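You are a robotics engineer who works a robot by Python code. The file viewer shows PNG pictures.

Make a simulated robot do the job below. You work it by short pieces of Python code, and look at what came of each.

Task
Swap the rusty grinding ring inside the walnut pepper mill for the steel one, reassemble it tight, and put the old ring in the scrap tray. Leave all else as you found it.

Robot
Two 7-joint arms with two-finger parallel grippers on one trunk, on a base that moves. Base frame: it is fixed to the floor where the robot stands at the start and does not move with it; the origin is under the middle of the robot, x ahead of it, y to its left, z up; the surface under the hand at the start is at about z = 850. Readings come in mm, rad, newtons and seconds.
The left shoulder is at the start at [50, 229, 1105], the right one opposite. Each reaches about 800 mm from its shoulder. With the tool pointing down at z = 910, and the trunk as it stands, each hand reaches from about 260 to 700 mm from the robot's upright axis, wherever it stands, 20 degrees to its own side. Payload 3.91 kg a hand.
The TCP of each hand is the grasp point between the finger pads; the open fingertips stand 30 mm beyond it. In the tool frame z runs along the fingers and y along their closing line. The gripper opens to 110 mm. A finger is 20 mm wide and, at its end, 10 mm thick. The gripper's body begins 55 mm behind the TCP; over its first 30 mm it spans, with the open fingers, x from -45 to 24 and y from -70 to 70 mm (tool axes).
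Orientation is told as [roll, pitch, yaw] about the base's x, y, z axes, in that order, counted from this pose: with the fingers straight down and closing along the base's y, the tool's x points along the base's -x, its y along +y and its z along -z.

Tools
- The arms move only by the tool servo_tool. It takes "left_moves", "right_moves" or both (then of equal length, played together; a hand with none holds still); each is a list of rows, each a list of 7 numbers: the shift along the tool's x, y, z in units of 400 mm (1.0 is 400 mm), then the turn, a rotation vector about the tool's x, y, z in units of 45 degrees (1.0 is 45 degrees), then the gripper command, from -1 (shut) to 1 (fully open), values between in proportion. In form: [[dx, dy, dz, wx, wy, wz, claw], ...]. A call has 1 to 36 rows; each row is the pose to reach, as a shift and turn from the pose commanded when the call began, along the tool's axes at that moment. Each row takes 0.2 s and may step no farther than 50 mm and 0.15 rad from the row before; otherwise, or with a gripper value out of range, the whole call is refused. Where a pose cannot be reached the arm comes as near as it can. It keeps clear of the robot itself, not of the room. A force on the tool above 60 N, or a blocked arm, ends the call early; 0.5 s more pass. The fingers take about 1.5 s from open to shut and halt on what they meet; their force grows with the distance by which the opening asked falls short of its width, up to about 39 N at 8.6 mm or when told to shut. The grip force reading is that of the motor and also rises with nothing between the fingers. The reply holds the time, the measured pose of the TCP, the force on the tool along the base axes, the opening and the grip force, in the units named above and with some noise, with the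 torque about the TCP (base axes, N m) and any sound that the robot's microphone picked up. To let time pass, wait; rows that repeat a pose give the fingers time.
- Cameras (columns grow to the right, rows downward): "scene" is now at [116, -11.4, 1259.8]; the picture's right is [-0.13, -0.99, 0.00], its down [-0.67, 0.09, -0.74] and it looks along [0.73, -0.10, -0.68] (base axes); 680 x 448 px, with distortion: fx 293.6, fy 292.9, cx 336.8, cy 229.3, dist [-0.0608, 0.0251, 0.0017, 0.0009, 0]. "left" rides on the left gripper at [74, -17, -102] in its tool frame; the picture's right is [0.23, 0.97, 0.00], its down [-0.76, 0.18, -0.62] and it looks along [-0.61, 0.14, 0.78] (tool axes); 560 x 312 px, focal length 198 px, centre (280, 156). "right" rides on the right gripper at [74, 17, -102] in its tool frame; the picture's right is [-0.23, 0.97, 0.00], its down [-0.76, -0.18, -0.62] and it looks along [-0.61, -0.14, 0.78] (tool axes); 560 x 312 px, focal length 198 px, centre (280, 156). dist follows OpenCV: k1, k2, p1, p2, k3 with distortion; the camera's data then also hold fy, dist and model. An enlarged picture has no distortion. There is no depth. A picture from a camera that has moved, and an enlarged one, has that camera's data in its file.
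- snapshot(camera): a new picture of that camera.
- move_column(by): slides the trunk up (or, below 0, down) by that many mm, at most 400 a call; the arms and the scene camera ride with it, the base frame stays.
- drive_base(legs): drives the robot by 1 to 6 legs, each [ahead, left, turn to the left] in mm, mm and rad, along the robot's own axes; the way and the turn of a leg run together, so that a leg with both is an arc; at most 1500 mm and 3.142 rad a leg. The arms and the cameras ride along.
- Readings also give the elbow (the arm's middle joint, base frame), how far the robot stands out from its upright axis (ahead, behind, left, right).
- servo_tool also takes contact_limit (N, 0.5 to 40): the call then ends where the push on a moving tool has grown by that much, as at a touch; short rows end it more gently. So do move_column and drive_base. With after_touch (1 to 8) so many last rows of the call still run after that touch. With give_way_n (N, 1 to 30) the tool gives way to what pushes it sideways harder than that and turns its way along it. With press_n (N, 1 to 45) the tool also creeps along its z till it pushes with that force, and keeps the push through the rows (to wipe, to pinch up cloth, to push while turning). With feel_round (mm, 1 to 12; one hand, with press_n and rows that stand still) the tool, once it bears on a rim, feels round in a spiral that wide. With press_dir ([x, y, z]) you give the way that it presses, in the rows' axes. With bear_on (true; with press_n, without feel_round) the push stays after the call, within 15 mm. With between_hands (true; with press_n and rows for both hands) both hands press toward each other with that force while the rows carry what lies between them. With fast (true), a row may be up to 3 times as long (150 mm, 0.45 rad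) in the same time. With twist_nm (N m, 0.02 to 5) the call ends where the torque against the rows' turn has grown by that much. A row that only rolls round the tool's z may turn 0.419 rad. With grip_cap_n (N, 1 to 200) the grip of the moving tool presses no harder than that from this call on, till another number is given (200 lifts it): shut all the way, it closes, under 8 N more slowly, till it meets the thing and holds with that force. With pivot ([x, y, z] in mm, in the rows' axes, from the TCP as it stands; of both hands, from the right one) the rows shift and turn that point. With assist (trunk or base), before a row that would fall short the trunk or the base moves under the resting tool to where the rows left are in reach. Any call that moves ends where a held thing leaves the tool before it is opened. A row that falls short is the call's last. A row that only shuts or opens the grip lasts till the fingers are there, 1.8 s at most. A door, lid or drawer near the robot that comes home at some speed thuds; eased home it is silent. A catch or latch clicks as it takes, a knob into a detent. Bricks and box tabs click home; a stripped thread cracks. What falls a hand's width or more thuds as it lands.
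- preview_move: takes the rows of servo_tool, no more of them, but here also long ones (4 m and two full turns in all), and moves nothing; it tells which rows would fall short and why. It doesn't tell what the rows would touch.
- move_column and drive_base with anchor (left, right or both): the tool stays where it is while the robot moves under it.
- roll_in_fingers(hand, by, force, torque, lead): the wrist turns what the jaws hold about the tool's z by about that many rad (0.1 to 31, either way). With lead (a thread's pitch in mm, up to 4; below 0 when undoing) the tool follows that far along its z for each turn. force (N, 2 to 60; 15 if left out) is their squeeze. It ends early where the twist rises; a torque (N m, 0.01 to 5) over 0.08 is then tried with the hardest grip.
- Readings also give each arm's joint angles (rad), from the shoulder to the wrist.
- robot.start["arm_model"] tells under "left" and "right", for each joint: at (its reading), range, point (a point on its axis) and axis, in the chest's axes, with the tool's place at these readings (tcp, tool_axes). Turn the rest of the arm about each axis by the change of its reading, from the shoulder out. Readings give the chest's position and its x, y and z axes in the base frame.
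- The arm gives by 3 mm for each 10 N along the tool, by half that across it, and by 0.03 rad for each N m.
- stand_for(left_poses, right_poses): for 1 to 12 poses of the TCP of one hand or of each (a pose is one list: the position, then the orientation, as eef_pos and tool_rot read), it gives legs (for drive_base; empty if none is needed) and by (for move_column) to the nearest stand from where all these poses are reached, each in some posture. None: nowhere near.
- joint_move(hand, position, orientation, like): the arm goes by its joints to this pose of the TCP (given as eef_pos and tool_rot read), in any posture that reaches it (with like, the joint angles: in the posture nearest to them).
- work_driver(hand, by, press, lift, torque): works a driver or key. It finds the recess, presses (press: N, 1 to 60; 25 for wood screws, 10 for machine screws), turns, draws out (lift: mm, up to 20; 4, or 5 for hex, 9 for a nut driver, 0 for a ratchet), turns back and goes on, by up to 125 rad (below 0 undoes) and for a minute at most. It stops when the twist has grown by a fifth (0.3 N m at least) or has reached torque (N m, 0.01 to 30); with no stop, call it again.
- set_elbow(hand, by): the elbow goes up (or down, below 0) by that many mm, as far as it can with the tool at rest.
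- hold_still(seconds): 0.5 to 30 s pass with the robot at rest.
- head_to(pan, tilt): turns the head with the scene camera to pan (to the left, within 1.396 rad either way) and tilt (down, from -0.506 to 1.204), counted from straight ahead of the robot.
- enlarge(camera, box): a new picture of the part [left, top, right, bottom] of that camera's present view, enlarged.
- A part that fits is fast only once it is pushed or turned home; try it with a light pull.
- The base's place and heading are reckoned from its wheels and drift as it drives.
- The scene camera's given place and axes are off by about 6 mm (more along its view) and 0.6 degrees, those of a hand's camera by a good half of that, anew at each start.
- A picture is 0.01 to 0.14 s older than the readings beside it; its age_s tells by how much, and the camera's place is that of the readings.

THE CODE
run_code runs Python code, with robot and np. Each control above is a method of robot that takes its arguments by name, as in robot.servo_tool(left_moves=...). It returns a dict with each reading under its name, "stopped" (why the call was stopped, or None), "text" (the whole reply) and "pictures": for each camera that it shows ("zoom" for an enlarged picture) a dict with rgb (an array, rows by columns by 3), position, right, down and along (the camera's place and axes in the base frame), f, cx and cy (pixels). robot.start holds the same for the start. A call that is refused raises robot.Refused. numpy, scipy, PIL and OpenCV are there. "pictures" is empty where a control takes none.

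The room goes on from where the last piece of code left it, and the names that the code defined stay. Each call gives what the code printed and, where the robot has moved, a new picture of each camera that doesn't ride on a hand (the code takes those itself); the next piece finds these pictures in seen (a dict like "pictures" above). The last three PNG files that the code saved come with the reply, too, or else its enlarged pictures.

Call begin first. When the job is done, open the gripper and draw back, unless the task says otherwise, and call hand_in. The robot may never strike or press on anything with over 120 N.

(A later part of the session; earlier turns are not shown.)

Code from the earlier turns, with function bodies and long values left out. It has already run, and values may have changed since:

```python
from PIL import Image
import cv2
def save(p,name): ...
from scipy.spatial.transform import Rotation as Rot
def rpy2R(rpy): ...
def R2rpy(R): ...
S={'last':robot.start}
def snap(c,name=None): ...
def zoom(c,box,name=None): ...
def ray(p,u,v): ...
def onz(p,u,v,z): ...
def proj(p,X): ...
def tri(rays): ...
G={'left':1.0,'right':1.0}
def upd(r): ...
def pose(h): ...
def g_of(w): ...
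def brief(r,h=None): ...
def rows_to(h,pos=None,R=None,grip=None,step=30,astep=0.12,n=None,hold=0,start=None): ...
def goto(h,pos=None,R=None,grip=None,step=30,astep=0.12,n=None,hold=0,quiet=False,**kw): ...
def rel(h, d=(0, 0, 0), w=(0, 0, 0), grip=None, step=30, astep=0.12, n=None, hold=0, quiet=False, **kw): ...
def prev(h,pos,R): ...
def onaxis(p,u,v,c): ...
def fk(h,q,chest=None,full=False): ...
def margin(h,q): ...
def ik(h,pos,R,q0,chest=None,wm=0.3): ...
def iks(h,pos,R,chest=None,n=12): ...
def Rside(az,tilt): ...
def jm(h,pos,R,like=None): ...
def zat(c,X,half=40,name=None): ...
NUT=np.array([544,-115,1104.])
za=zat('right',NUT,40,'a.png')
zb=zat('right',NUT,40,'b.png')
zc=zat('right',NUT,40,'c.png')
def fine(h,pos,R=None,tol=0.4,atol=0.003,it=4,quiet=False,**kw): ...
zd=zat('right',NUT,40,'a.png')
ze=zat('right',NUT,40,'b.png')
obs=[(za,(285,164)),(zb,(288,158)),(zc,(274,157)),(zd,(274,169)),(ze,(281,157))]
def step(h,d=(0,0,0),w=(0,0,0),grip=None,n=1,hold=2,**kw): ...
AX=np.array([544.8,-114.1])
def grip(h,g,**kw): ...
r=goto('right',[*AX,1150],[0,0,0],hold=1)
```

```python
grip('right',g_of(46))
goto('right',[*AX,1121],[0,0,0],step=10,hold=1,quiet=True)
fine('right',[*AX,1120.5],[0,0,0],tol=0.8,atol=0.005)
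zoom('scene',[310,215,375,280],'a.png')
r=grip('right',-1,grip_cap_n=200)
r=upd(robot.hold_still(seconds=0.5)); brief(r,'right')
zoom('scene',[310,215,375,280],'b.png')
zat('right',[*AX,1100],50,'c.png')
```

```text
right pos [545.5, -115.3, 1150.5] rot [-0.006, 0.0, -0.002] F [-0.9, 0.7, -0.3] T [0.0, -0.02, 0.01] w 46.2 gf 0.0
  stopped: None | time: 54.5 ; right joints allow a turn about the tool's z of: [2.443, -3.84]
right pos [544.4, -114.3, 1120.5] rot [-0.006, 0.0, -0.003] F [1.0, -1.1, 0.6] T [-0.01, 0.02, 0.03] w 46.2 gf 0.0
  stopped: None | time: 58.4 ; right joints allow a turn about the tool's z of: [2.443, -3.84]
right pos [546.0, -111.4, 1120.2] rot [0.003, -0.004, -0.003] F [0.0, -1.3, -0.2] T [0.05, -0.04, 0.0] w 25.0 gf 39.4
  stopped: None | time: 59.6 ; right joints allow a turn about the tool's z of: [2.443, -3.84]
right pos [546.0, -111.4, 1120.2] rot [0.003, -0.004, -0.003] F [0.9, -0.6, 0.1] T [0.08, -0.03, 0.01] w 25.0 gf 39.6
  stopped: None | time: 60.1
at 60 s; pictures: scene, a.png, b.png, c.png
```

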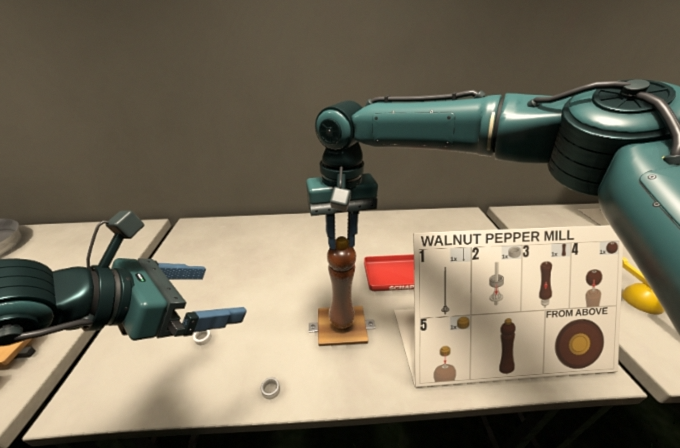

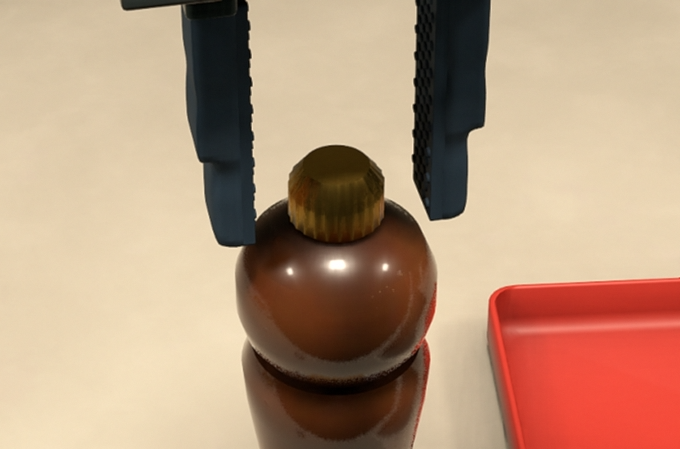

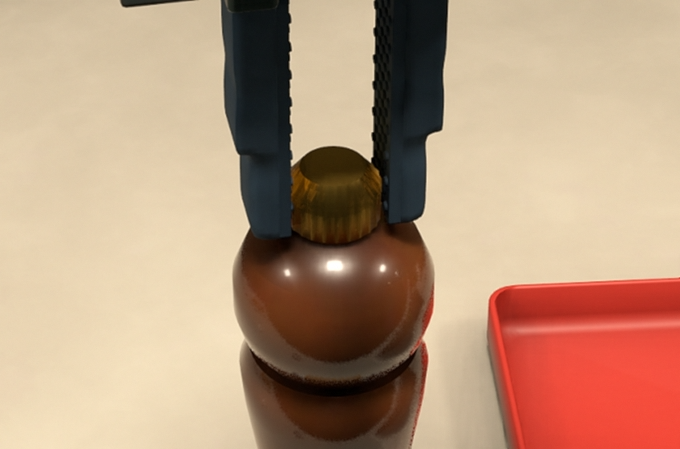

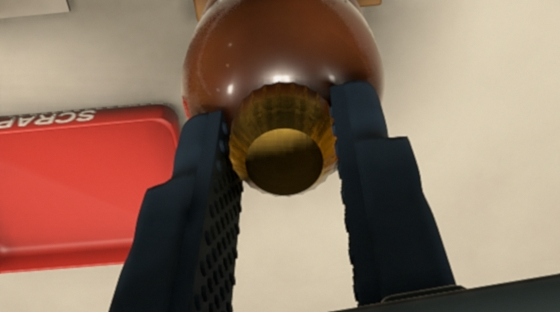

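```python
def trow(h,d=(0,0,0),w=(0,0,0),n=1,hold=2,grip=None,**kw):
    # tool-frame step from the commanded pose
    g=G[h] if grip is None else grip; G[h]=g
    d=np.array(d,float);w=np.array(w,float)
    rows=[[float(x) for x in list(d*k/n/400)+list(w*k/n/(np.pi/4))+[g]] for k in range(1,n+1)]
    rows+=[rows[-1]]*hold
    return upd(robot.servo_tool(**{h+'_moves':rows},**kw))
def line(r,h): print(r[h+'_eef_pos'],r[h+'_tool_rot'],'F',r[h+'_ft_force'],'T',r[h+'_torque'],'w',r[h+'_gripper_width'],r['stopped'] or '', [l for l in r['text'].split('\n') if 'sound' in l or 'heard' in l] or '')
for k in range(10):
    r=trow('right',w=(0,0,-0.04)); line(r,'right')
zat('right',[*AX,1100],50,'c.png');zoom('scene',[310,215,375,280],'b.png')
```

```text
[546.1, -111.6, 1120.2] [0.004, -0.005, 0.043] F [0.6, -0.1, -0.3] T [0.02, 0.03, 0.0] w 25.0  
[546.2, -111.8, 1120.2] [0.004, -0.002, 0.077] F [0.2, -0.8, -0.2] T [-0.03, 0.0, -0.07] w 25.0  
[545.1, -112.7, 1120.2] [-0.003, 0.001, 0.114] F [0.3, 0.7, -0.3] T [0.05, 0.03, -0.15] w 25.0  
[545.1, -112.9, 1120.2] [-0.003, 0.002, 0.152] F [-0.4, -0.2, 0.7] T [-0.02, -0.02, -0.19] w 25.0  
[546.9, -112.7, 1121.1] [-0.003, -0.001, 0.189] F [0.4, -1.2, 1.2] T [-0.03, -0.02, -0.23] w 25.0  
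[546.9, -113.2, 1121.0] [-0.001, 0.0, 0.228] F [0.7, -0.9, 0.0] T [0.01, -0.05, -0.25] w 24.9  
[547.1, -112.7, 1121.0] [-0.004, 0.003, 0.276] F [-0.1, -1.8, 0.8] T [-0.02, -0.02, -0.25] w 24.8  
[546.5, -112.8, 1121.0] [-0.004, 0.001, 0.311] F [0.8, -1.7, -0.3] T [-0.03, -0.03, -0.25] w 24.8  
[546.5, -113.1, 1121.0] [-0.003, 0.0, 0.353] F [0.9, -0.5, -1.0] T [-0.01, 0.01, -0.25] w 24.8  
[546.6, -112.9, 1121.0] [-0.004, 0.0, 0.391] F [-0.3, -0.3, 0.3] T [-0.01, -0.03, -0.32] w 25.0
at 67 s; pictures: scene, c.png, b.png
```

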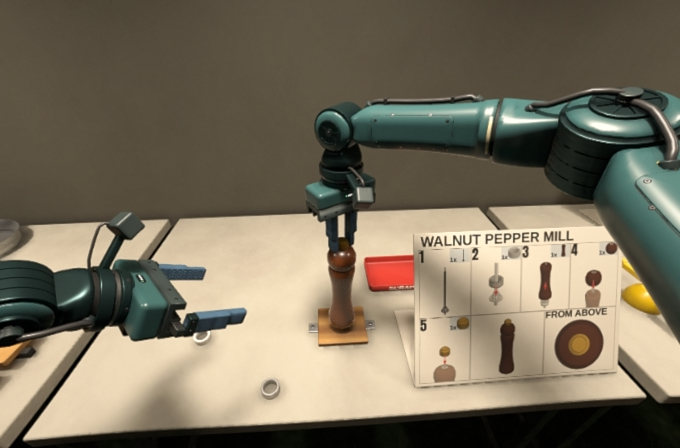

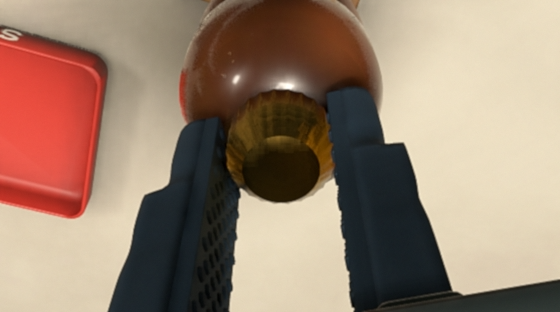

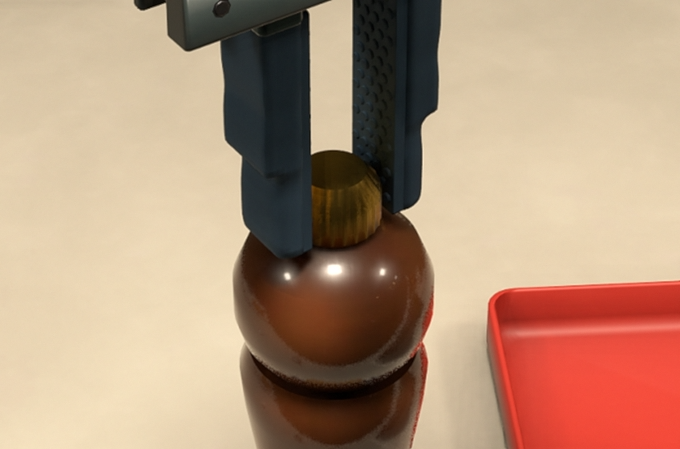

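```python
for k in range(10):
    r=trow('right',w=(0,0,-0.07)); line(r,'right')
zat('right',[*AX,1100],50,'c.png');zoom('scene',[310,215,375,280],'b.png')
```

```text
[546.9, -112.5, 1121.0] [-0.004, 0.002, 0.462] F [0.7, -1.5, 0.5] T [-0.02, 0.02, -0.34] w 25.0  
[547.1, -112.9, 1121.0] [-0.005, -0.001, 0.527] F [0.7, -0.3, 0.0] T [0.02, 0.01, -0.29] w 25.0  
[546.6, -113.1, 1120.9] [-0.003, -0.002, 0.601] F [0.4, -1.0, -0.5] T [0.02, -0.03, -0.32] w 25.0  
[546.9, -112.6, 1120.9] [-0.003, 0.001, 0.668] F [-0.7, 0.2, 0.0] T [0.05, 0.04, -0.27] w 25.1  
[547.0, -112.9, 1120.9] [-0.002, 0.0, 0.742] F [0.9, -0.6, 0.6] T [0.0, 0.04, -0.32] w 25.1  
[547.0, -112.8, 1120.9] [-0.002, -0.001, 0.812] F [-0.8, 1.2, 0.2] T [0.04, 0.01, -0.31] w 25.1  
[547.0, -112.7, 1120.9] [0.002, -0.001, 0.883] F [-1.5, -0.3, 0.6] T [0.01, 0.0, -0.29] w 25.1  
[546.9, -112.7, 1120.9] [-0.001, 0.0, 0.953] F [-1.8, -0.7, 0.8] T [0.0, 0.0, -0.23] w 24.7  
[546.9, -112.6, 1120.9] [0.0, -0.002, 1.019] F [-1.5, -1.3, 0.2] T [-0.02, 0.04, -0.28] w 24.7  
[546.8, -112.5, 1120.9] [0.0, -0.001, 1.088] F [-1.2, 0.2, -0.6] T [-0.02, 0.01, -0.31] w 24.6
at 74 s; pictures: scene, c.png, b.png
```

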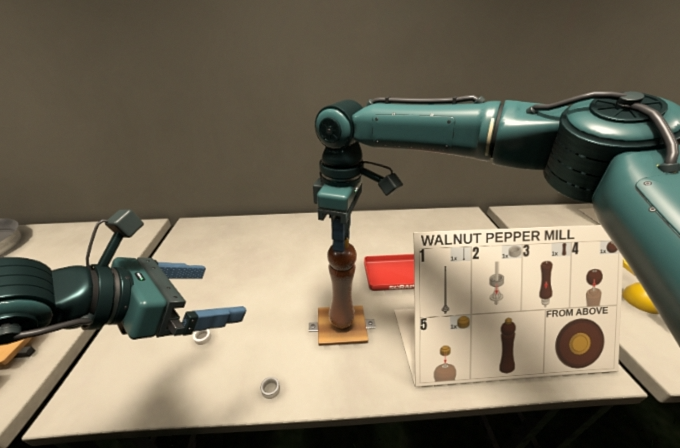

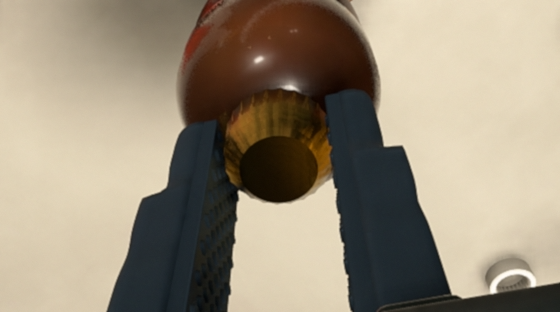

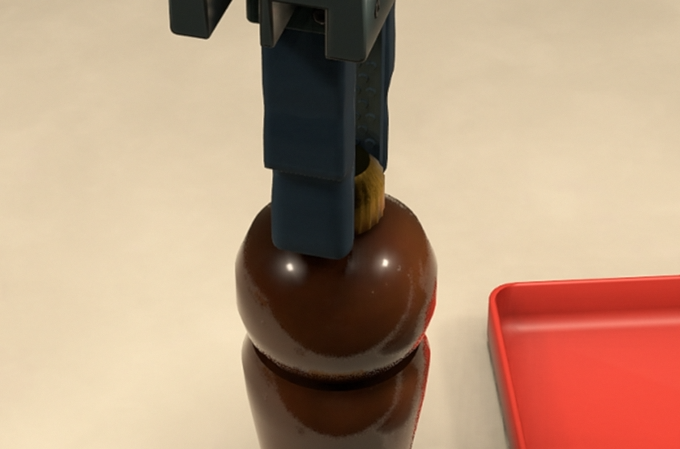

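```python
ims=[]
pz=snap('right'); u,v=proj(pz,[*AX,1100]); print(u,v)
for k in range(4):
    z=zoom('right',[u-35,v-24,u+35,v+22]); ims.append(z['rgb'])
    if k<3: r=trow('right',w=(0,0,-0.065)); line(r,'right')
im=np.vstack([np.hstack(ims[:2]),np.hstack(ims[2:])]).astype(float)
Image.fromarray((255*(im/255)**0.6).astype(np.uint8)).save('a.png')
```

```text
279.8192033934949 130.33254008597277
[546.7, -112.5, 1120.9] [0.0, -0.001, 1.157] F [-0.4, 0.8, 0.0] T [0.0, 0.0, -0.25] w 24.6  
[546.7, -112.5, 1120.8] [0.0, -0.001, 1.219] F [-0.4, 0.5, -0.4] T [-0.06, 0.0, -0.25] w 24.6  
[546.6, -112.7, 1120.9] [0.0, -0.003, 1.284] F [-0.8, 1.3, 0.2] T [0.0, 0.02, -0.27] w 24.8
at 77 s; pictures: scene, a.png
```

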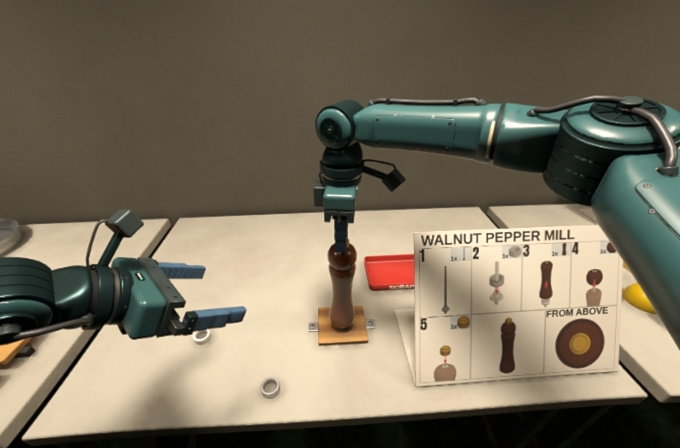

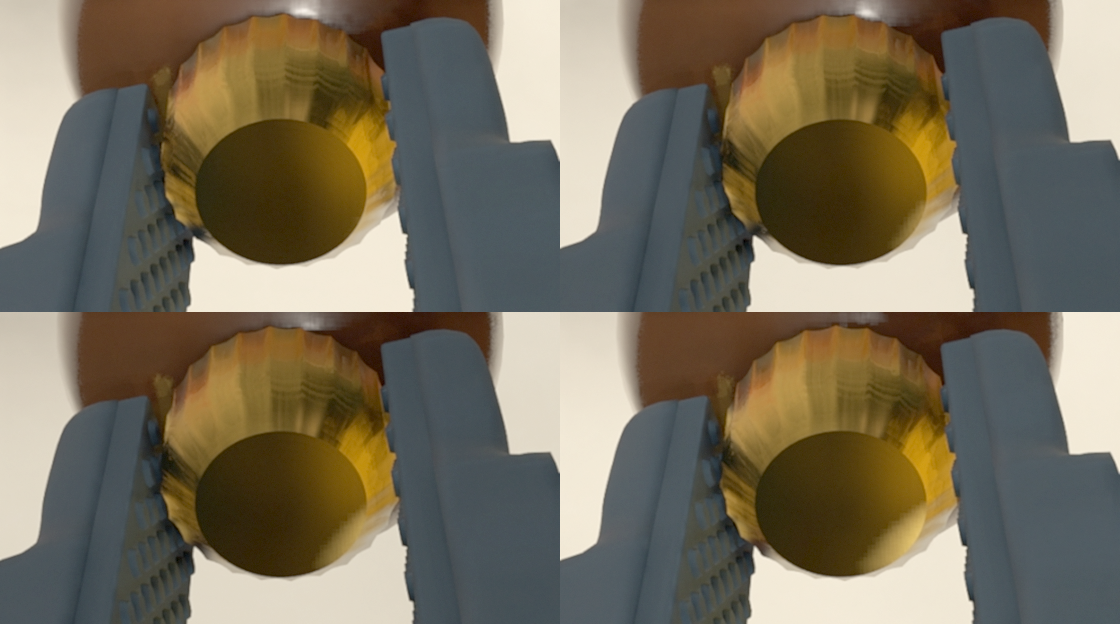

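```python
grip('right',g_of(33))
goto('right',[545.5,-113.3,1121],[0,0,0],hold=2)
r=trow('right',d=(0,0,9),n=12,hold=0,contact_limit=2.5); line(r,'right')
r=upd(robot.hold_still(seconds=0.5)); line(r,'right')
zat('right',[*AX,1100],50,'c.png');zoom('scene',[310,215,375,280],'b.png')
```

```text
right pos [546.6, -112.5, 1120.8] rot [0.0, -0.003, 1.295] F [0.0, -0.9, 0.7] T [0.03, 0.01, 0.0] w 33.0 gf 0.1
  stopped: None | time: 77.5 ; right joints allow a turn about the tool's z of: [3.665, -2.443]
right pos [544.0, -113.4, 1120.0] rot [-0.003, 0.0, -0.002] F [0.5, 1.1, -1.0] T [-0.01, 0.02, 0.02] w 33.0 gf 0.1
  stopped: None | time: 80.2 ; right joints allow a turn about the tool's z of: [2.269, -3.84]
[544.0, -113.8, 1115.7] [-0.001, -0.001, 0.002] F [-0.2, -0.6, 0.2] T [0.0, 0.0, 0.0] w 33.1 stopped in row 10 (right hand): the force on the tool changed by as much as was asked; the commanded pose now lies on the row's line, as far along as the tool got 
[544.1, -113.9, 1115.7] [-0.001, -0.001, 0.0] F [-0.9, 0.1, 0.2] T [-0.02, -0.02, 0.0] w 33.1
at 83 s; pictures: scene, c.png, b.png
```

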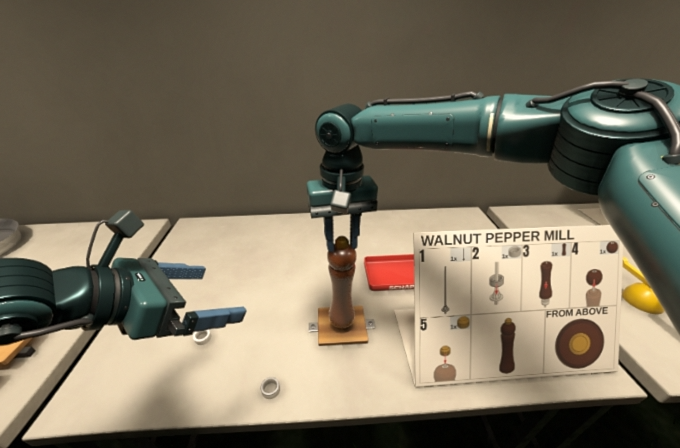

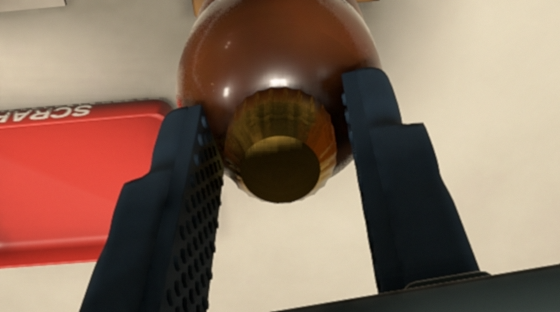

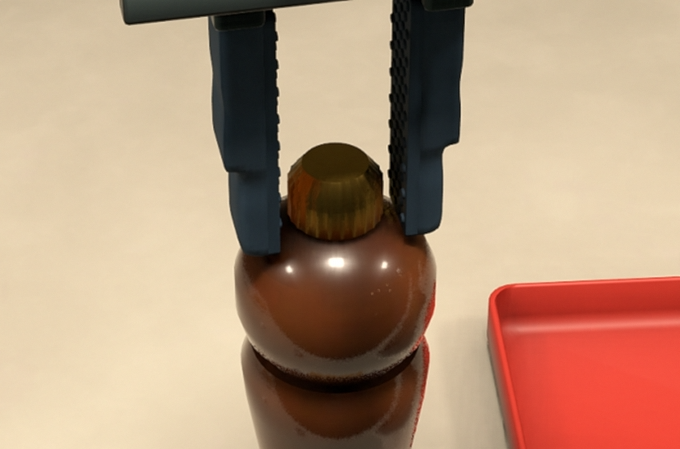

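```python
r=goto('right',[544.8,-113.8,1118.3],[0,0,0],hold=2)
r=upd(robot.roll_in_fingers(hand='right',by=-1.5,force=60,torque=1.0,lead=-1.0)); print(r['text'])
zat('right',[*AX,1100],50,'c.png');zoom('scene',[310,215,375,280],'b.png')
```

```text
right pos [544.2, -112.5, 1119.0] rot [-0.001, -0.001, 0.0] F [0.1, -0.3, 0.4] T [-0.01, 0.01, 0.02] w 33.0 gf 0.1
  stopped: None | time: 83.8 ; right joints allow a turn about the tool's z of: [2.443, -3.84]
time: 90.2
left_eef_pos: [439.5, 109.3, 1119.5]
left_tool_rot: [-0.006, 0.957, 2.18]
left_ft_force: [0.8, -0.1, 0.2]
left_mean force: [-0.06, -0.03, 0.11]
left_torque: [-0.01, 0.0, -0.01]
left_gripper_width: 109.8
left_grasp_force: 0.1
left_joint angles: [1.279, 1.107, -1.337, 2.243, -1.899, 0.686, 0.251]
left_elbow: [201.2, 498.1, 1214.0]
right_eef_pos: [545.4, -113.4, 1118.8]
right_tool_rot: [0.002, -0.001, 1.497]
right_ft_force: [0.2, 0.4, 0.4]
right_mean force: [-0.04, 0.08, 0.21]
right_torque: [0.0, -0.03, -0.02]
right_gripper_width: 38.7
right_grasp_force: 0.1
right_joint angles: [1.614, 0.403, -1.463, 1.29, 1.576, -1.702, -0.607]
right_elbow: [341.2, -331.3, 1269.3]
trunk travel left (down, up): [-475.0, 28.0]
robot x, y, heading: [0.9, 0.1, 0.001]
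stands out: [603.0, 295.0, 560.0, 398.0]
chest position: [0.3, -0.7, 1254.1]
chest axes: [[1.0, 0.0, 0.0], [0.0, 1.0, 0.0], [0.0, 0.0, 1.0]]
head pan, tilt: [-0.201, 0.602]
fingers rolled: -1.501
strokes: 2
at 90 s; pictures: scene, c.png, b.png
```

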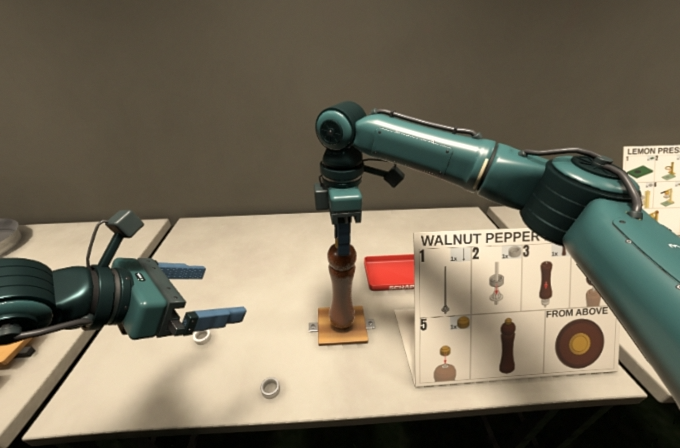

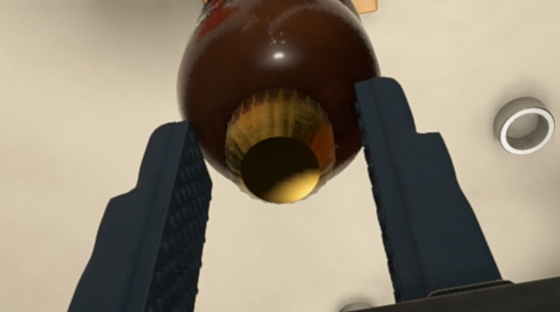

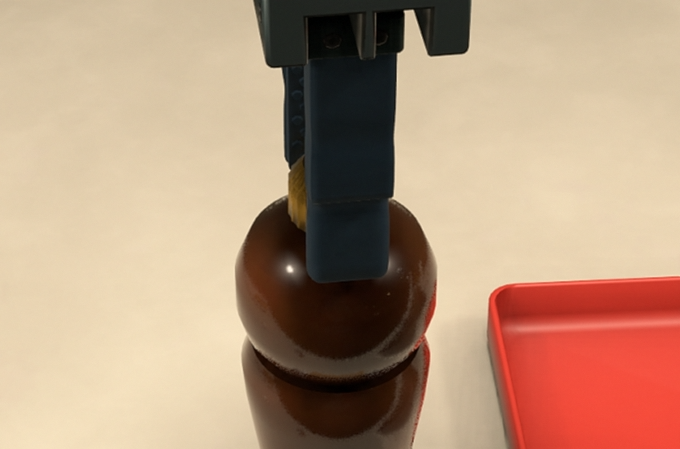

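```python
G['right']=g_of(38)
r=goto('right',[544.8,-113.8,1118.5],[0,0,0],hold=2)
grip('right',-1)
for k in range(8):
    r=trow('right',w=(0,0,-0.06)); line(r,'right')
```

```text
right pos [544.4, -113.2, 1118.9] rot [-0.002, -0.002, 0.002] F [-0.1, 0.2, 0.1] T [0.04, 0.0, 0.0] w 38.0 gf 0.0
  stopped: None | time: 93.3 ; right joints allow a turn about the tool's z of: [2.094, -3.84]
right pos [544.5, -113.4, 1118.9] rot [-0.002, -0.002, 0.002] F [0.1, 0.2, -0.7] T [-0.01, -0.03, -0.01] w 25.1 gf 38.6
  stopped: None | time: 94.5 ; right joints allow a turn about the tool's z of: [2.094, -3.84]
[544.5, -113.5, 1118.9] [-0.002, -0.002, 0.06] F [-0.8, 0.2, -0.7] T [0.01, 0.05, -0.11] w 25.1  
[544.6, -113.7, 1118.9] [-0.001, -0.002, 0.114] F [-1.2, -0.9, -0.4] T [0.06, -0.02, -0.21] w 25.1  
[544.9, -114.3, 1119.1] [0.0, -0.002, 0.178] F [0.8, 0.5, 1.0] T [0.02, -0.01, -0.19] w 24.9  
[545.0, -114.3, 1119.1] [0.0, -0.001, 0.231] F [-1.0, 1.7, 0.6] T [0.01, -0.01, -0.23] w 24.8  
[545.0, -114.3, 1119.1] [0.0, -0.004, 0.298] F [-0.2, 1.4, -0.5] T [0.02, 0.0, -0.26] w 24.8  
[544.7, -114.4, 1119.1] [0.002, -0.002, 0.351] F [1.4, 0.1, 0.3] T [-0.03, -0.06, -0.24] w 24.8  
[544.7, -114.4, 1119.1] [0.0, -0.002, 0.412] F [0.0, 0.0, 0.4] T [0.02, 0.02, -0.28] w 25.0  
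[544.8, -114.4, 1119.1] [0.0, -0.003, 0.471] F [-0.6, -0.1, 0.1] T [0.03, -0.03, -0.3] w 25.0
at 100 s; pictures: scene
```

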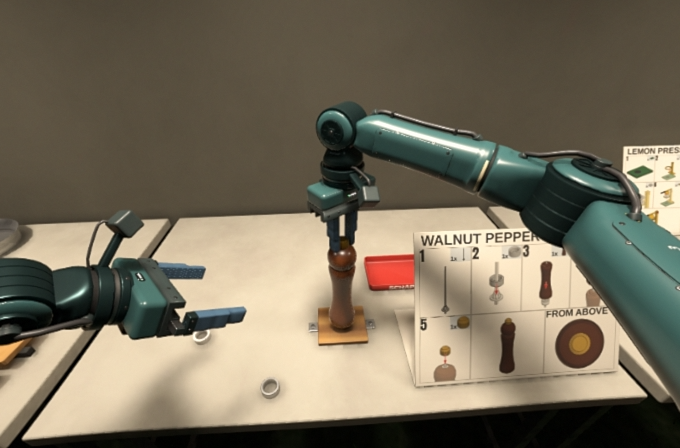

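```python
for k in range(3):
    r=upd(robot.hold_still(seconds=0.7)); line(r,'right')
r=trow('right',w=(0,0,-1.2),n=3,hold=0,twist_nm=0.25); line(r,'right')
r=upd(robot.hold_still(seconds=0.7)); line(r,'right')
print(r['right_grasp_force'])
```

```text
[544.8, -114.4, 1119.1] [0.0, -0.003, 0.471] F [-0.2, -0.7, -0.2] T [-0.01, 0.02, -0.3] w 25.0  
[544.8, -114.4, 1119.1] [0.0, -0.003, 0.471] F [0.6, 0.5, 0.5] T [0.02, -0.02, -0.26] w 25.0  
[544.8, -114.4, 1119.1] [0.0, -0.003, 0.471] F [0.4, -0.5, -0.2] T [0.04, 0.01, -0.27] w 25.0  
[545.1, -114.2, 1119.1] [0.0, -0.001, 1.679] F [-0.8, 0.5, -0.1] T [0.05, -0.01, -0.23] w 25.0  
[545.1, -114.2, 1119.1] [0.001, 0.002, 1.675] F [-0.1, 0.6, 0.8] T [-0.03, -0.03, -0.22] w 24.9  
38.8
at 104 s; pictures: scene
```

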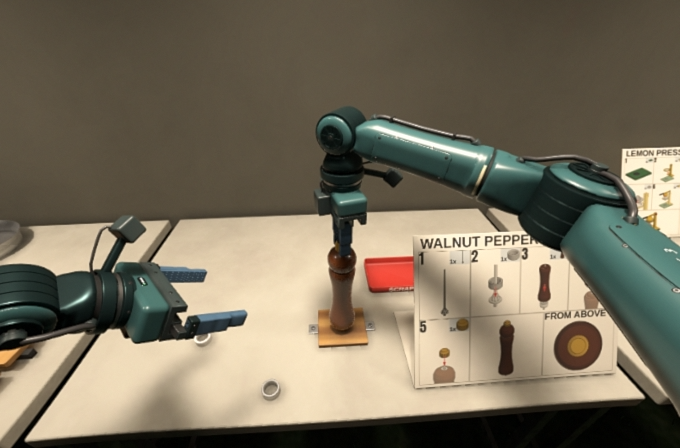

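```python
ims=[]
pz=snap('right'); u,v=proj(pz,[*AX,1100]); print(u,v)
for k in range(6):
    z=zoom('right',[u-30,v-22,u+30,v+12]); ims.append(z['rgb'][:130,120:440])
    if k<5: r=trow('right',w=(0,0,-0.045)); line(r,'right')
im=np.vstack(ims).astype(float)
im=(255*(im/255)**0.6).astype(np.uint8)
im=cv2.resize(im,None,fx=1.6,fy=1.2)
for x in range(0,im.shape[1],64): im[:,x]=(0,255,255)
Image.fromarray(im).save('a.png')
```

```text
281.57341656409585 135.35334272591413
[545.1, -114.3, 1119.1] [0.0, 0.002, 1.717] F [-0.1, 1.4, -0.7] T [-0.01, 0.0, -0.23] w 24.9  
[545.1, -114.3, 1119.1] [-0.001, 0.002, 1.763] F [-0.7, -1.0, -0.2] T [-0.03, -0.01, -0.24] w 24.9  
[545.1, -114.4, 1119.1] [0.0, 0.001, 1.808] F [-0.1, -0.8, 0.5] T [-0.04, 0.02, -0.23] w 24.8  
[545.1, -114.0, 1119.1] [-0.001, 0.001, 1.853] F [0.0, -1.2, -0.1] T [-0.03, -0.03, -0.23] w 24.9  
[545.1, -114.1, 1119.1] [0.001, 0.003, 1.899] F [0.1, -0.2, 0.2] T [-0.03, -0.05, -0.26] w 24.9
at 108 s; pictures: scene, a.png
```

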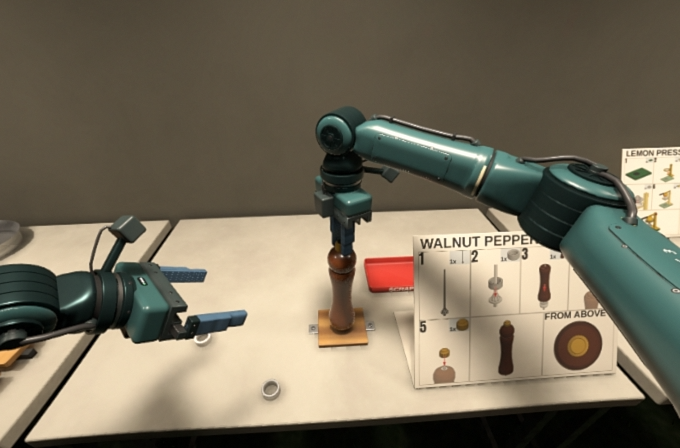

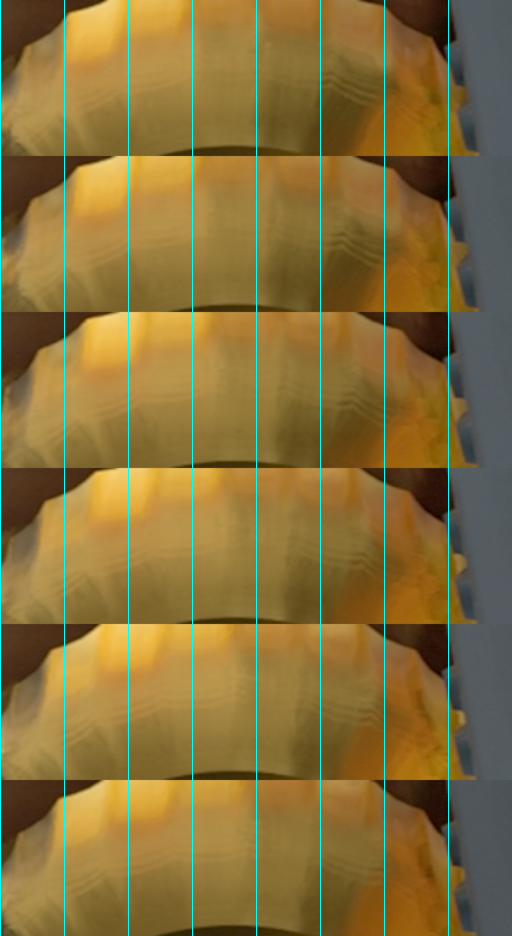

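```python
for k in range(9):
    r=trow('right',w=(0,0,0.05)); line(r,'right')
```

```text
[545.1, -114.1, 1119.1] [0.0, 0.0, 1.854] F [0.7, 0.8, -0.3] T [0.02, -0.01, -0.12] w 24.9  
[545.1, -114.1, 1119.1] [-0.001, 0.001, 1.808] F [0.1, 0.7, 0.3] T [0.0, 0.0, 0.02] w 24.9  
[545.1, -114.1, 1119.1] [-0.001, 0.002, 1.757] F [0.2, 0.0, -0.1] T [-0.01, -0.01, 0.04] w 24.9  
[545.1, -114.1, 1119.1] [0.0, 0.001, 1.707] F [-0.3, -0.3, -0.5] T [0.01, 0.01, 0.04] w 24.9  
[545.1, -114.1, 1119.1] [0.0, 0.004, 1.659] F [0.0, -0.6, 0.4] T [-0.06, 0.0, 0.12] w 24.9  
[545.1, -114.1, 1119.1] [-0.002, 0.001, 1.615] F [-0.3, -0.2, 0.6] T [-0.01, 0.0, 0.14] w 24.9  
[545.1, -114.1, 1119.1] [0.0, 0.003, 1.572] F [0.8, 0.5, 0.7] T [-0.02, 0.02, 0.29] w 24.9  
[544.5, -113.8, 1119.1] [-0.001, 0.002, 1.518] F [1.2, 0.6, 0.4] T [0.01, -0.11, 0.31] w 24.9  
[544.8, -113.9, 1119.1] [-0.002, 0.002, 1.467] F [0.5, -0.8, 0.5] T [-0.01, -0.04, 0.31] w 24.8
at 114 s; pictures: scene
```

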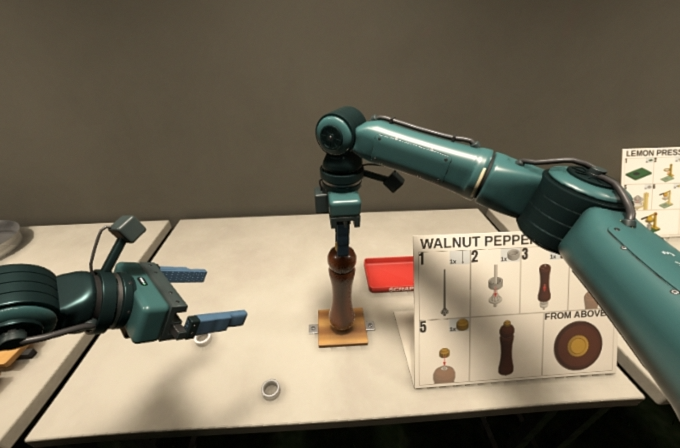

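```python
r=trow('right',w=(0,0,-0.15),n=2)
grip('right',g_of(45))
goto('right',[544.8,-114,1200],hold=0,quiet=True)
goto('right',[520,-200,1320],[0,0,0],hold=0)
print(S['last']['right_joint angles'])
RH=Rside(-65,0)
P=np.r_[AX,1100]-90*RH[:,2]
prev('left',P,RH)
prev('left',np.r_[AX,1100],RH)
prev('left',np.r_[AX,1100],Rside(-35,0))
```

```text
right pos [544.8, -113.9, 1119.1] rot [-0.001, 0.001, 1.607] F [-0.3, -0.2, 0.4] T [0.04, -0.02, 0.01] w 44.8 gf 0.2
  stopped: None | time: 115.9 ; right joints allow a turn about the tool's z of: [3.665, -2.269]
right pos [519.5, -199.1, 1318.2] rot [-0.003, -0.002, -0.003] F [-0.3, -0.1, 0.5] T [0.0, 0.0, 0.02] w 44.8 gf 0.1
  stopped: None | time: 120.3 ; right joints allow a turn about the tool's z of: [2.618, -3.665]
[2.121, 0.52, -1.71, 1.185, 1.963, -1.874, 0.693]
every row is in reach
every row is in reach
left hand would fall short: row 4, 5 (row 4: the arm would meet the robot's body; short by 10.0 mm and 0.035 rad; another posture of the arm reaches the last pose; with assist the robot looks for a place from which the rows are in reach)
at 120 s; pictures: scene
```

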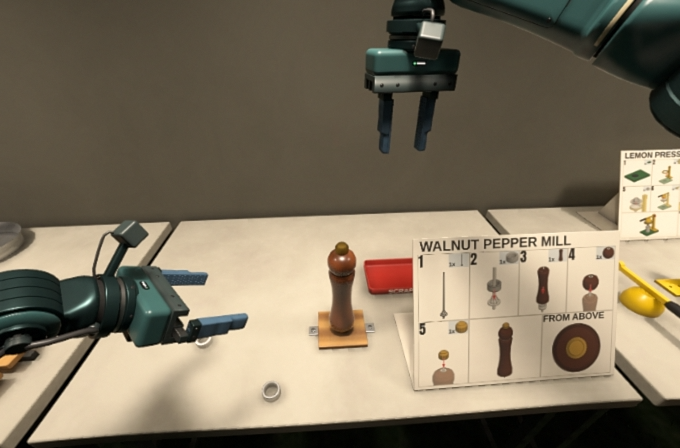

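```python
p=snap('scene'); print(p['position'],S['last']['chest position'],proj(p,[521.9,-244.2,1115.7]),proj(p,[376.3,-226,850]),proj(p,[316.8,-652.9,850]))
RH=Rside(-75,0)
P=np.r_[AX,1101]-90*RH[:,2]
goto('left',P,RH,grip=g_of(70),hold=2); print(S['last']['left_joint angles'],S['last']['left_elbow'])
pl=snap('left','a.png'); zl=zat('left',[*AX,1090],40,'b.png'); print(proj(zl,[*AX,1106]))
```

```text
[ 120.2  -18.6 1436.4] [0.2, 0.5, 1268.3] [412.84  238.146] [413.644 389.49 ] [615.125 374.237]
left pos [521.5, -28.2, 1101.2] rot [2.176, 1.566, -2.273] F [0.2, -0.7, -0.4] T [0.01, 0.0, 0.02] w 70.2 gf 0.0
  stopped: None | time: 122.3 ; left joints allow a turn about the tool's z of: [1.92, -5.76]
[0.744, 0.475, -0.909, 1.569, -0.974, 0.538, -1.276] [248.7, 355.1, 1067.2]
[296.365 100.716]
at 122 s; pictures: scene, a.png, b.png
```

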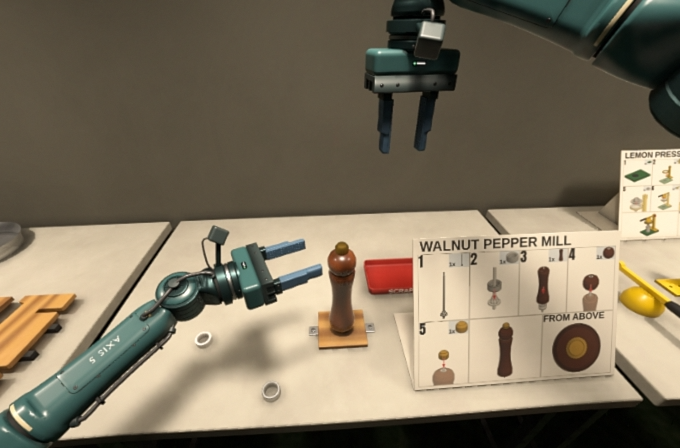

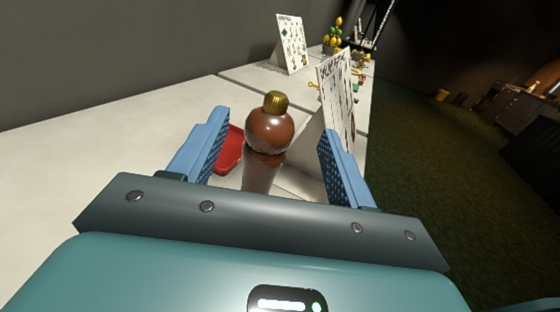

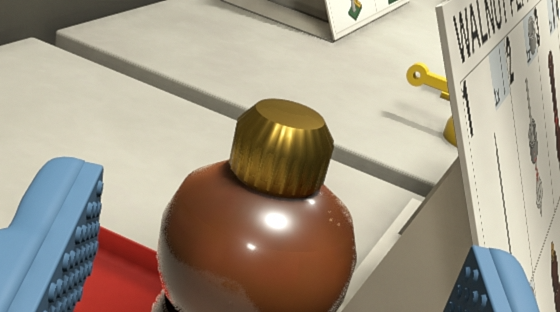

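```python
goto('left',np.r_[AX,1100.5],RH,grip=g_of(60),step=10,hold=2,contact_limit=4)
zl=zat('left',[*AX,1095],50,'b.png'); zoom('scene',[305,220,380,285],'a.png')
```

```text
left pos [543.4, -111.2, 1101.5] rot [-0.001, 1.567, 1.833] F [-0.3, -0.2, 0.1] T [-0.02, 0.0, -0.01] w 60.2 gf 0.0
  stopped: None | time: 126.5 ; left joints allow a turn about the tool's z of: [1.745, -5.76]
at 126 s; pictures: scene, b.png, a.png
```

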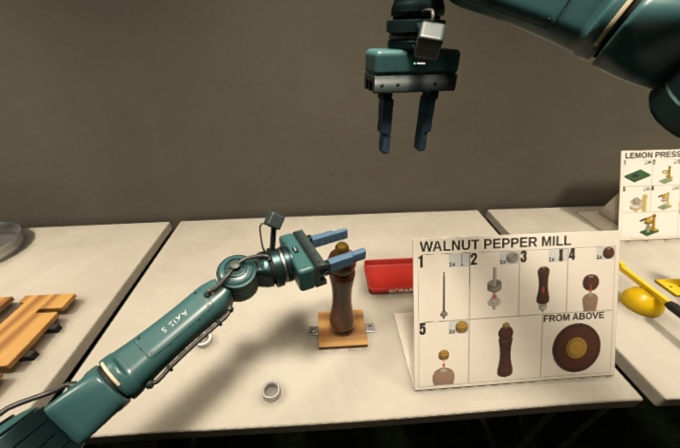

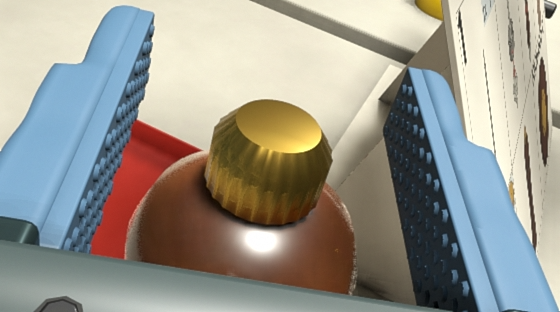

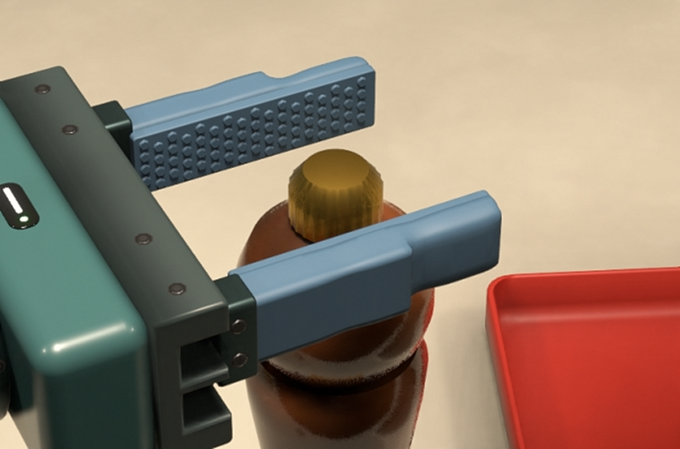

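```python
goto('left',np.r_[AX,1100.3],RH,grip=g_of(40),hold=2)
grip('left',-1)
zl=zat('left',[*AX,1095],50,'b.png')
for k in range(8):
    r=trow('left',w=(0.05,0,0)); line(r,'left')
zoom('scene',[305,220,380,285],'a.png');zl=zat('left',[*AX,1095],50,'c.png')
```

```text
left pos [547.3, -114.0, 1099.7] rot [0.019, 1.566, 1.844] F [0.3, 0.4, -0.4] T [-0.01, 0.0, -0.03] w 40.0 gf 0.1
  stopped: None | time: 127.1 ; left joints allow a turn about the tool's z of: [1.745, -5.76]
left pos [546.5, -115.9, 1100.3] rot [-1.558, 1.563, 0.268] F [0.2, 0.1, 0.2] T [-0.02, -0.02, 0.01] w 24.9 gf 39.7
  stopped: None | time: 128.3 ; left joints allow a turn about the tool's z of: [1.745, -5.76]
[547.5, -115.4, 1099.2] [-2.472, 1.566, -0.594] F [0.1, 0.6, 0.6] T [0.14, -0.05, -0.02] w 24.9  
[547.6, -115.8, 1099.1] [-1.723, 1.567, 0.202] F [-0.4, -0.2, -0.5] T [-0.03, -0.01, -0.01] w 24.9  
[546.3, -115.0, 1099.9] [-1.82, 1.563, 0.155] F [-0.1, -0.9, -0.1] T [-0.01, -0.12, -0.13] w 24.9  
[546.2, -115.4, 1099.9] [-1.813, 1.564, 0.204] F [-0.5, -0.9, 2.0] T [-0.04, 0.0, -0.23] w 24.9  
[546.4, -115.5, 1099.9] [-1.839, 1.566, 0.23] F [-0.9, -1.3, 0.5] T [-0.04, 0.02, -0.32] w 24.9  
[546.3, -115.5, 1099.9] [-2.071, 1.567, 0.045] F [0.4, 0.8, 2.3] T [-0.06, 0.01, -0.31] w 24.9  
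[547.0, -115.5, 1099.0] [-2.12, 1.568, 0.048] F [0.7, -1.3, 3.0] T [-0.03, 0.03, -0.33] w 24.9  
[547.2, -115.5, 1098.9] [-2.442, 1.566, -0.222] F [-0.1, -1.4, 3.4] T [-0.03, 0.0, -0.29] w 25.0
at 134 s; pictures: scene, b.png, a.png, c.png
```

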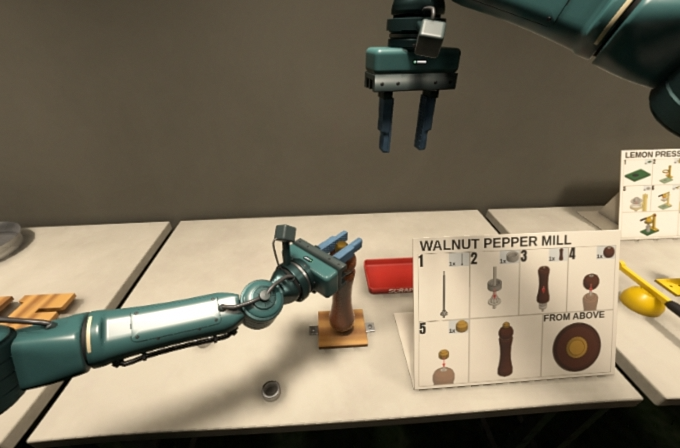

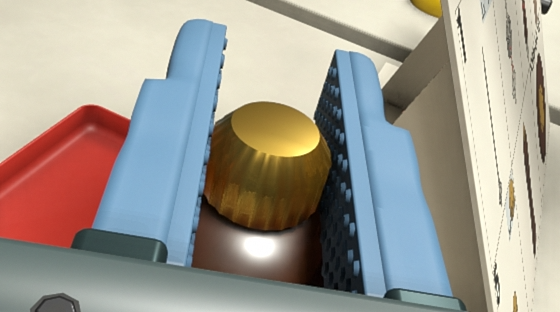

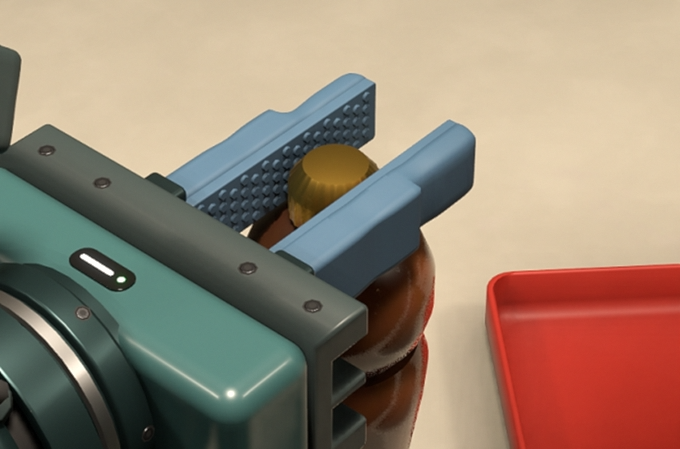

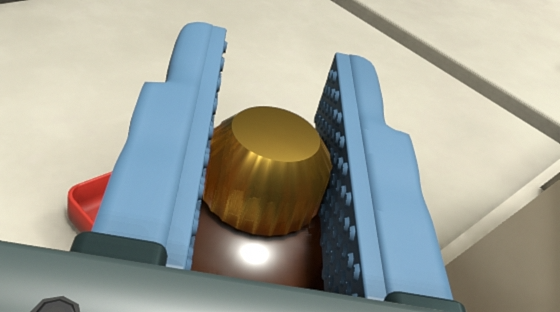

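```python
r=trow('left',w=(-0.12,0,0),n=1)
grip('left',g_of(60))
AZ=-82
RH=Rside(AZ,0)
goto('left',np.r_[AX,1100.5]-17*RH[:,2],RH,hold=2); print(S['last']['left_joint angles'])
YAW=np.radians(AZ+90)
goto('right',[*AX,1260],[0,0,YAW],grip=g_of(36),hold=2)
prev('right',[*AX,1119],[0,0,YAW])
snap('right','a.png'); zoom('scene',[220,90,440,330],'b.png')
```

```text
left pos [547.3, -114.8, 1099.3] rot [3.099, 1.568, -1.078] F [0.0, -0.8, 0.8] T [0.02, 0.0, 0.04] w 59.9 gf 0.1
  stopped: None | time: 136.1 ; left joints allow a turn about the tool's z of: [2.793, -6.283]
left pos [541.9, -98.8, 1099.9] rot [-0.176, 1.568, 1.536] F [0.5, 1.3, 0.1] T [0.01, 0.0, 0.03] w 59.9 gf 0.1
  stopped: None | time: 137.6 ; left joints allow a turn about the tool's z of: [1.745, -5.585]
[0.798, 0.188, -0.822, 1.276, -1.096, 0.747, -1.307]
right pos [547.6, -112.0, 1260.8] rot [0.003, 0.002, 0.138] F [0.6, -0.2, 0.4] T [0.02, -0.03, 0.0] w 36.0 gf 0.0
  stopped: None | time: 139.0 ; right joints allow a turn about the tool's z of: [2.443, -3.665]
every row is in reach
at 139 s; pictures: scene, a.png, b.png
```

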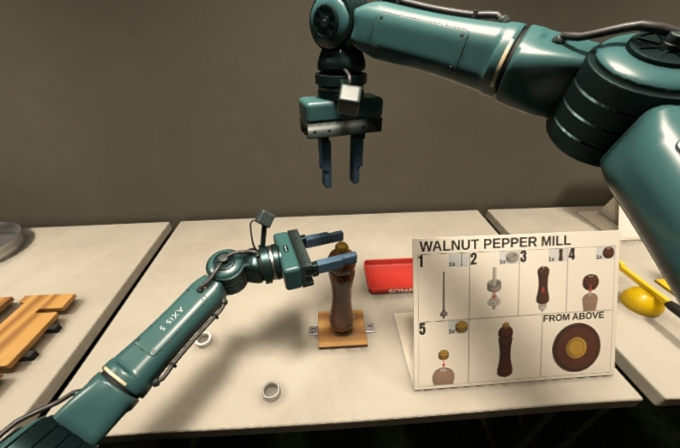

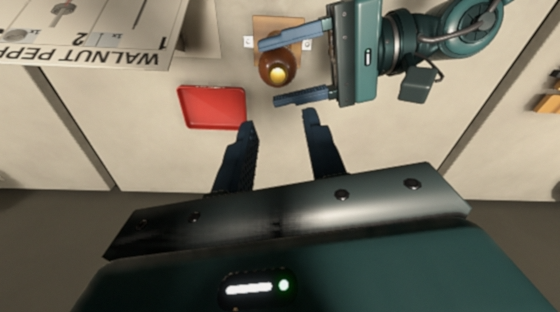

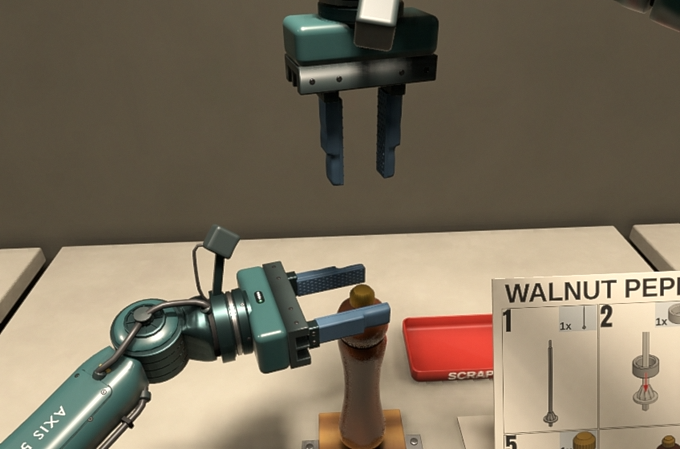

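```python
goto('right',[*AX,1160],[0,0,YAW],hold=2,step=20)
goto('right',[*AX,1119],[0,0,YAW],step=5,hold=2,contact_limit=4)
goto('right',[*AX,1119],[0,0,YAW],hold=2)
grip('right',-1)
goto('left',np.r_[AX,1100.5]-17*RH[:,2],RH,grip=g_of(36),hold=3)
zat('right',[*AX,1100],60,'a.png'); zat('left',[*AX,1100],60,'b.png'); zoom('scene',[260,160,400,290],'c.png')
```

```text
right pos [544.2, -115.2, 1160.5] rot [0.001, 0.001, 0.138] F [-0.6, 0.6, 0.0] T [0.0, -0.02, 0.0] w 36.0 gf 0.0
  stopped: None | time: 140.6 ; right joints allow a turn about the tool's z of: [2.443, -3.665]
right pos [543.6, -114.7, 1117.9] rot [-0.001, -0.007, 0.138] F [-0.3, -0.2, -0.7] T [0.01, -0.03, 0.02] w 36.0 gf 0.1
  stopped: None | time: 143.0 ; right joints allow a turn about the tool's z of: [2.269, -3.665]
right pos [544.1, -114.7, 1120.5] rot [0.004, 0.001, 0.139] F [-1.2, -0.2, -0.1] T [0.03, 0.0, 0.0] w 36.0 gf 0.0
  stopped: None | time: 143.7 ; right joints allow a turn about the tool's z of: [2.269, -3.665]
right pos [544.0, -114.7, 1120.4] rot [0.004, 0.001, 0.139] F [-1.0, 0.3, 0.0] T [-0.02, -0.02, 0.01] w 24.9 gf 38.5
  stopped: None | time: 144.7 ; right joints allow a turn about the tool's z of: [2.269, -3.665]
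left pos [542.4, -97.0, 1101.6] rot [-0.102, 1.567, 1.612] F [-0.2, 0.8, -0.4] T [0.0, 0.04, 0.01] w 35.9 gf 0.1
  stopped: None | time: 145.6 ; left joints allow a turn about the tool's z of: [1.745, -5.585]
at 146 s; pictures: scene, a.png, b.png, c.png
```

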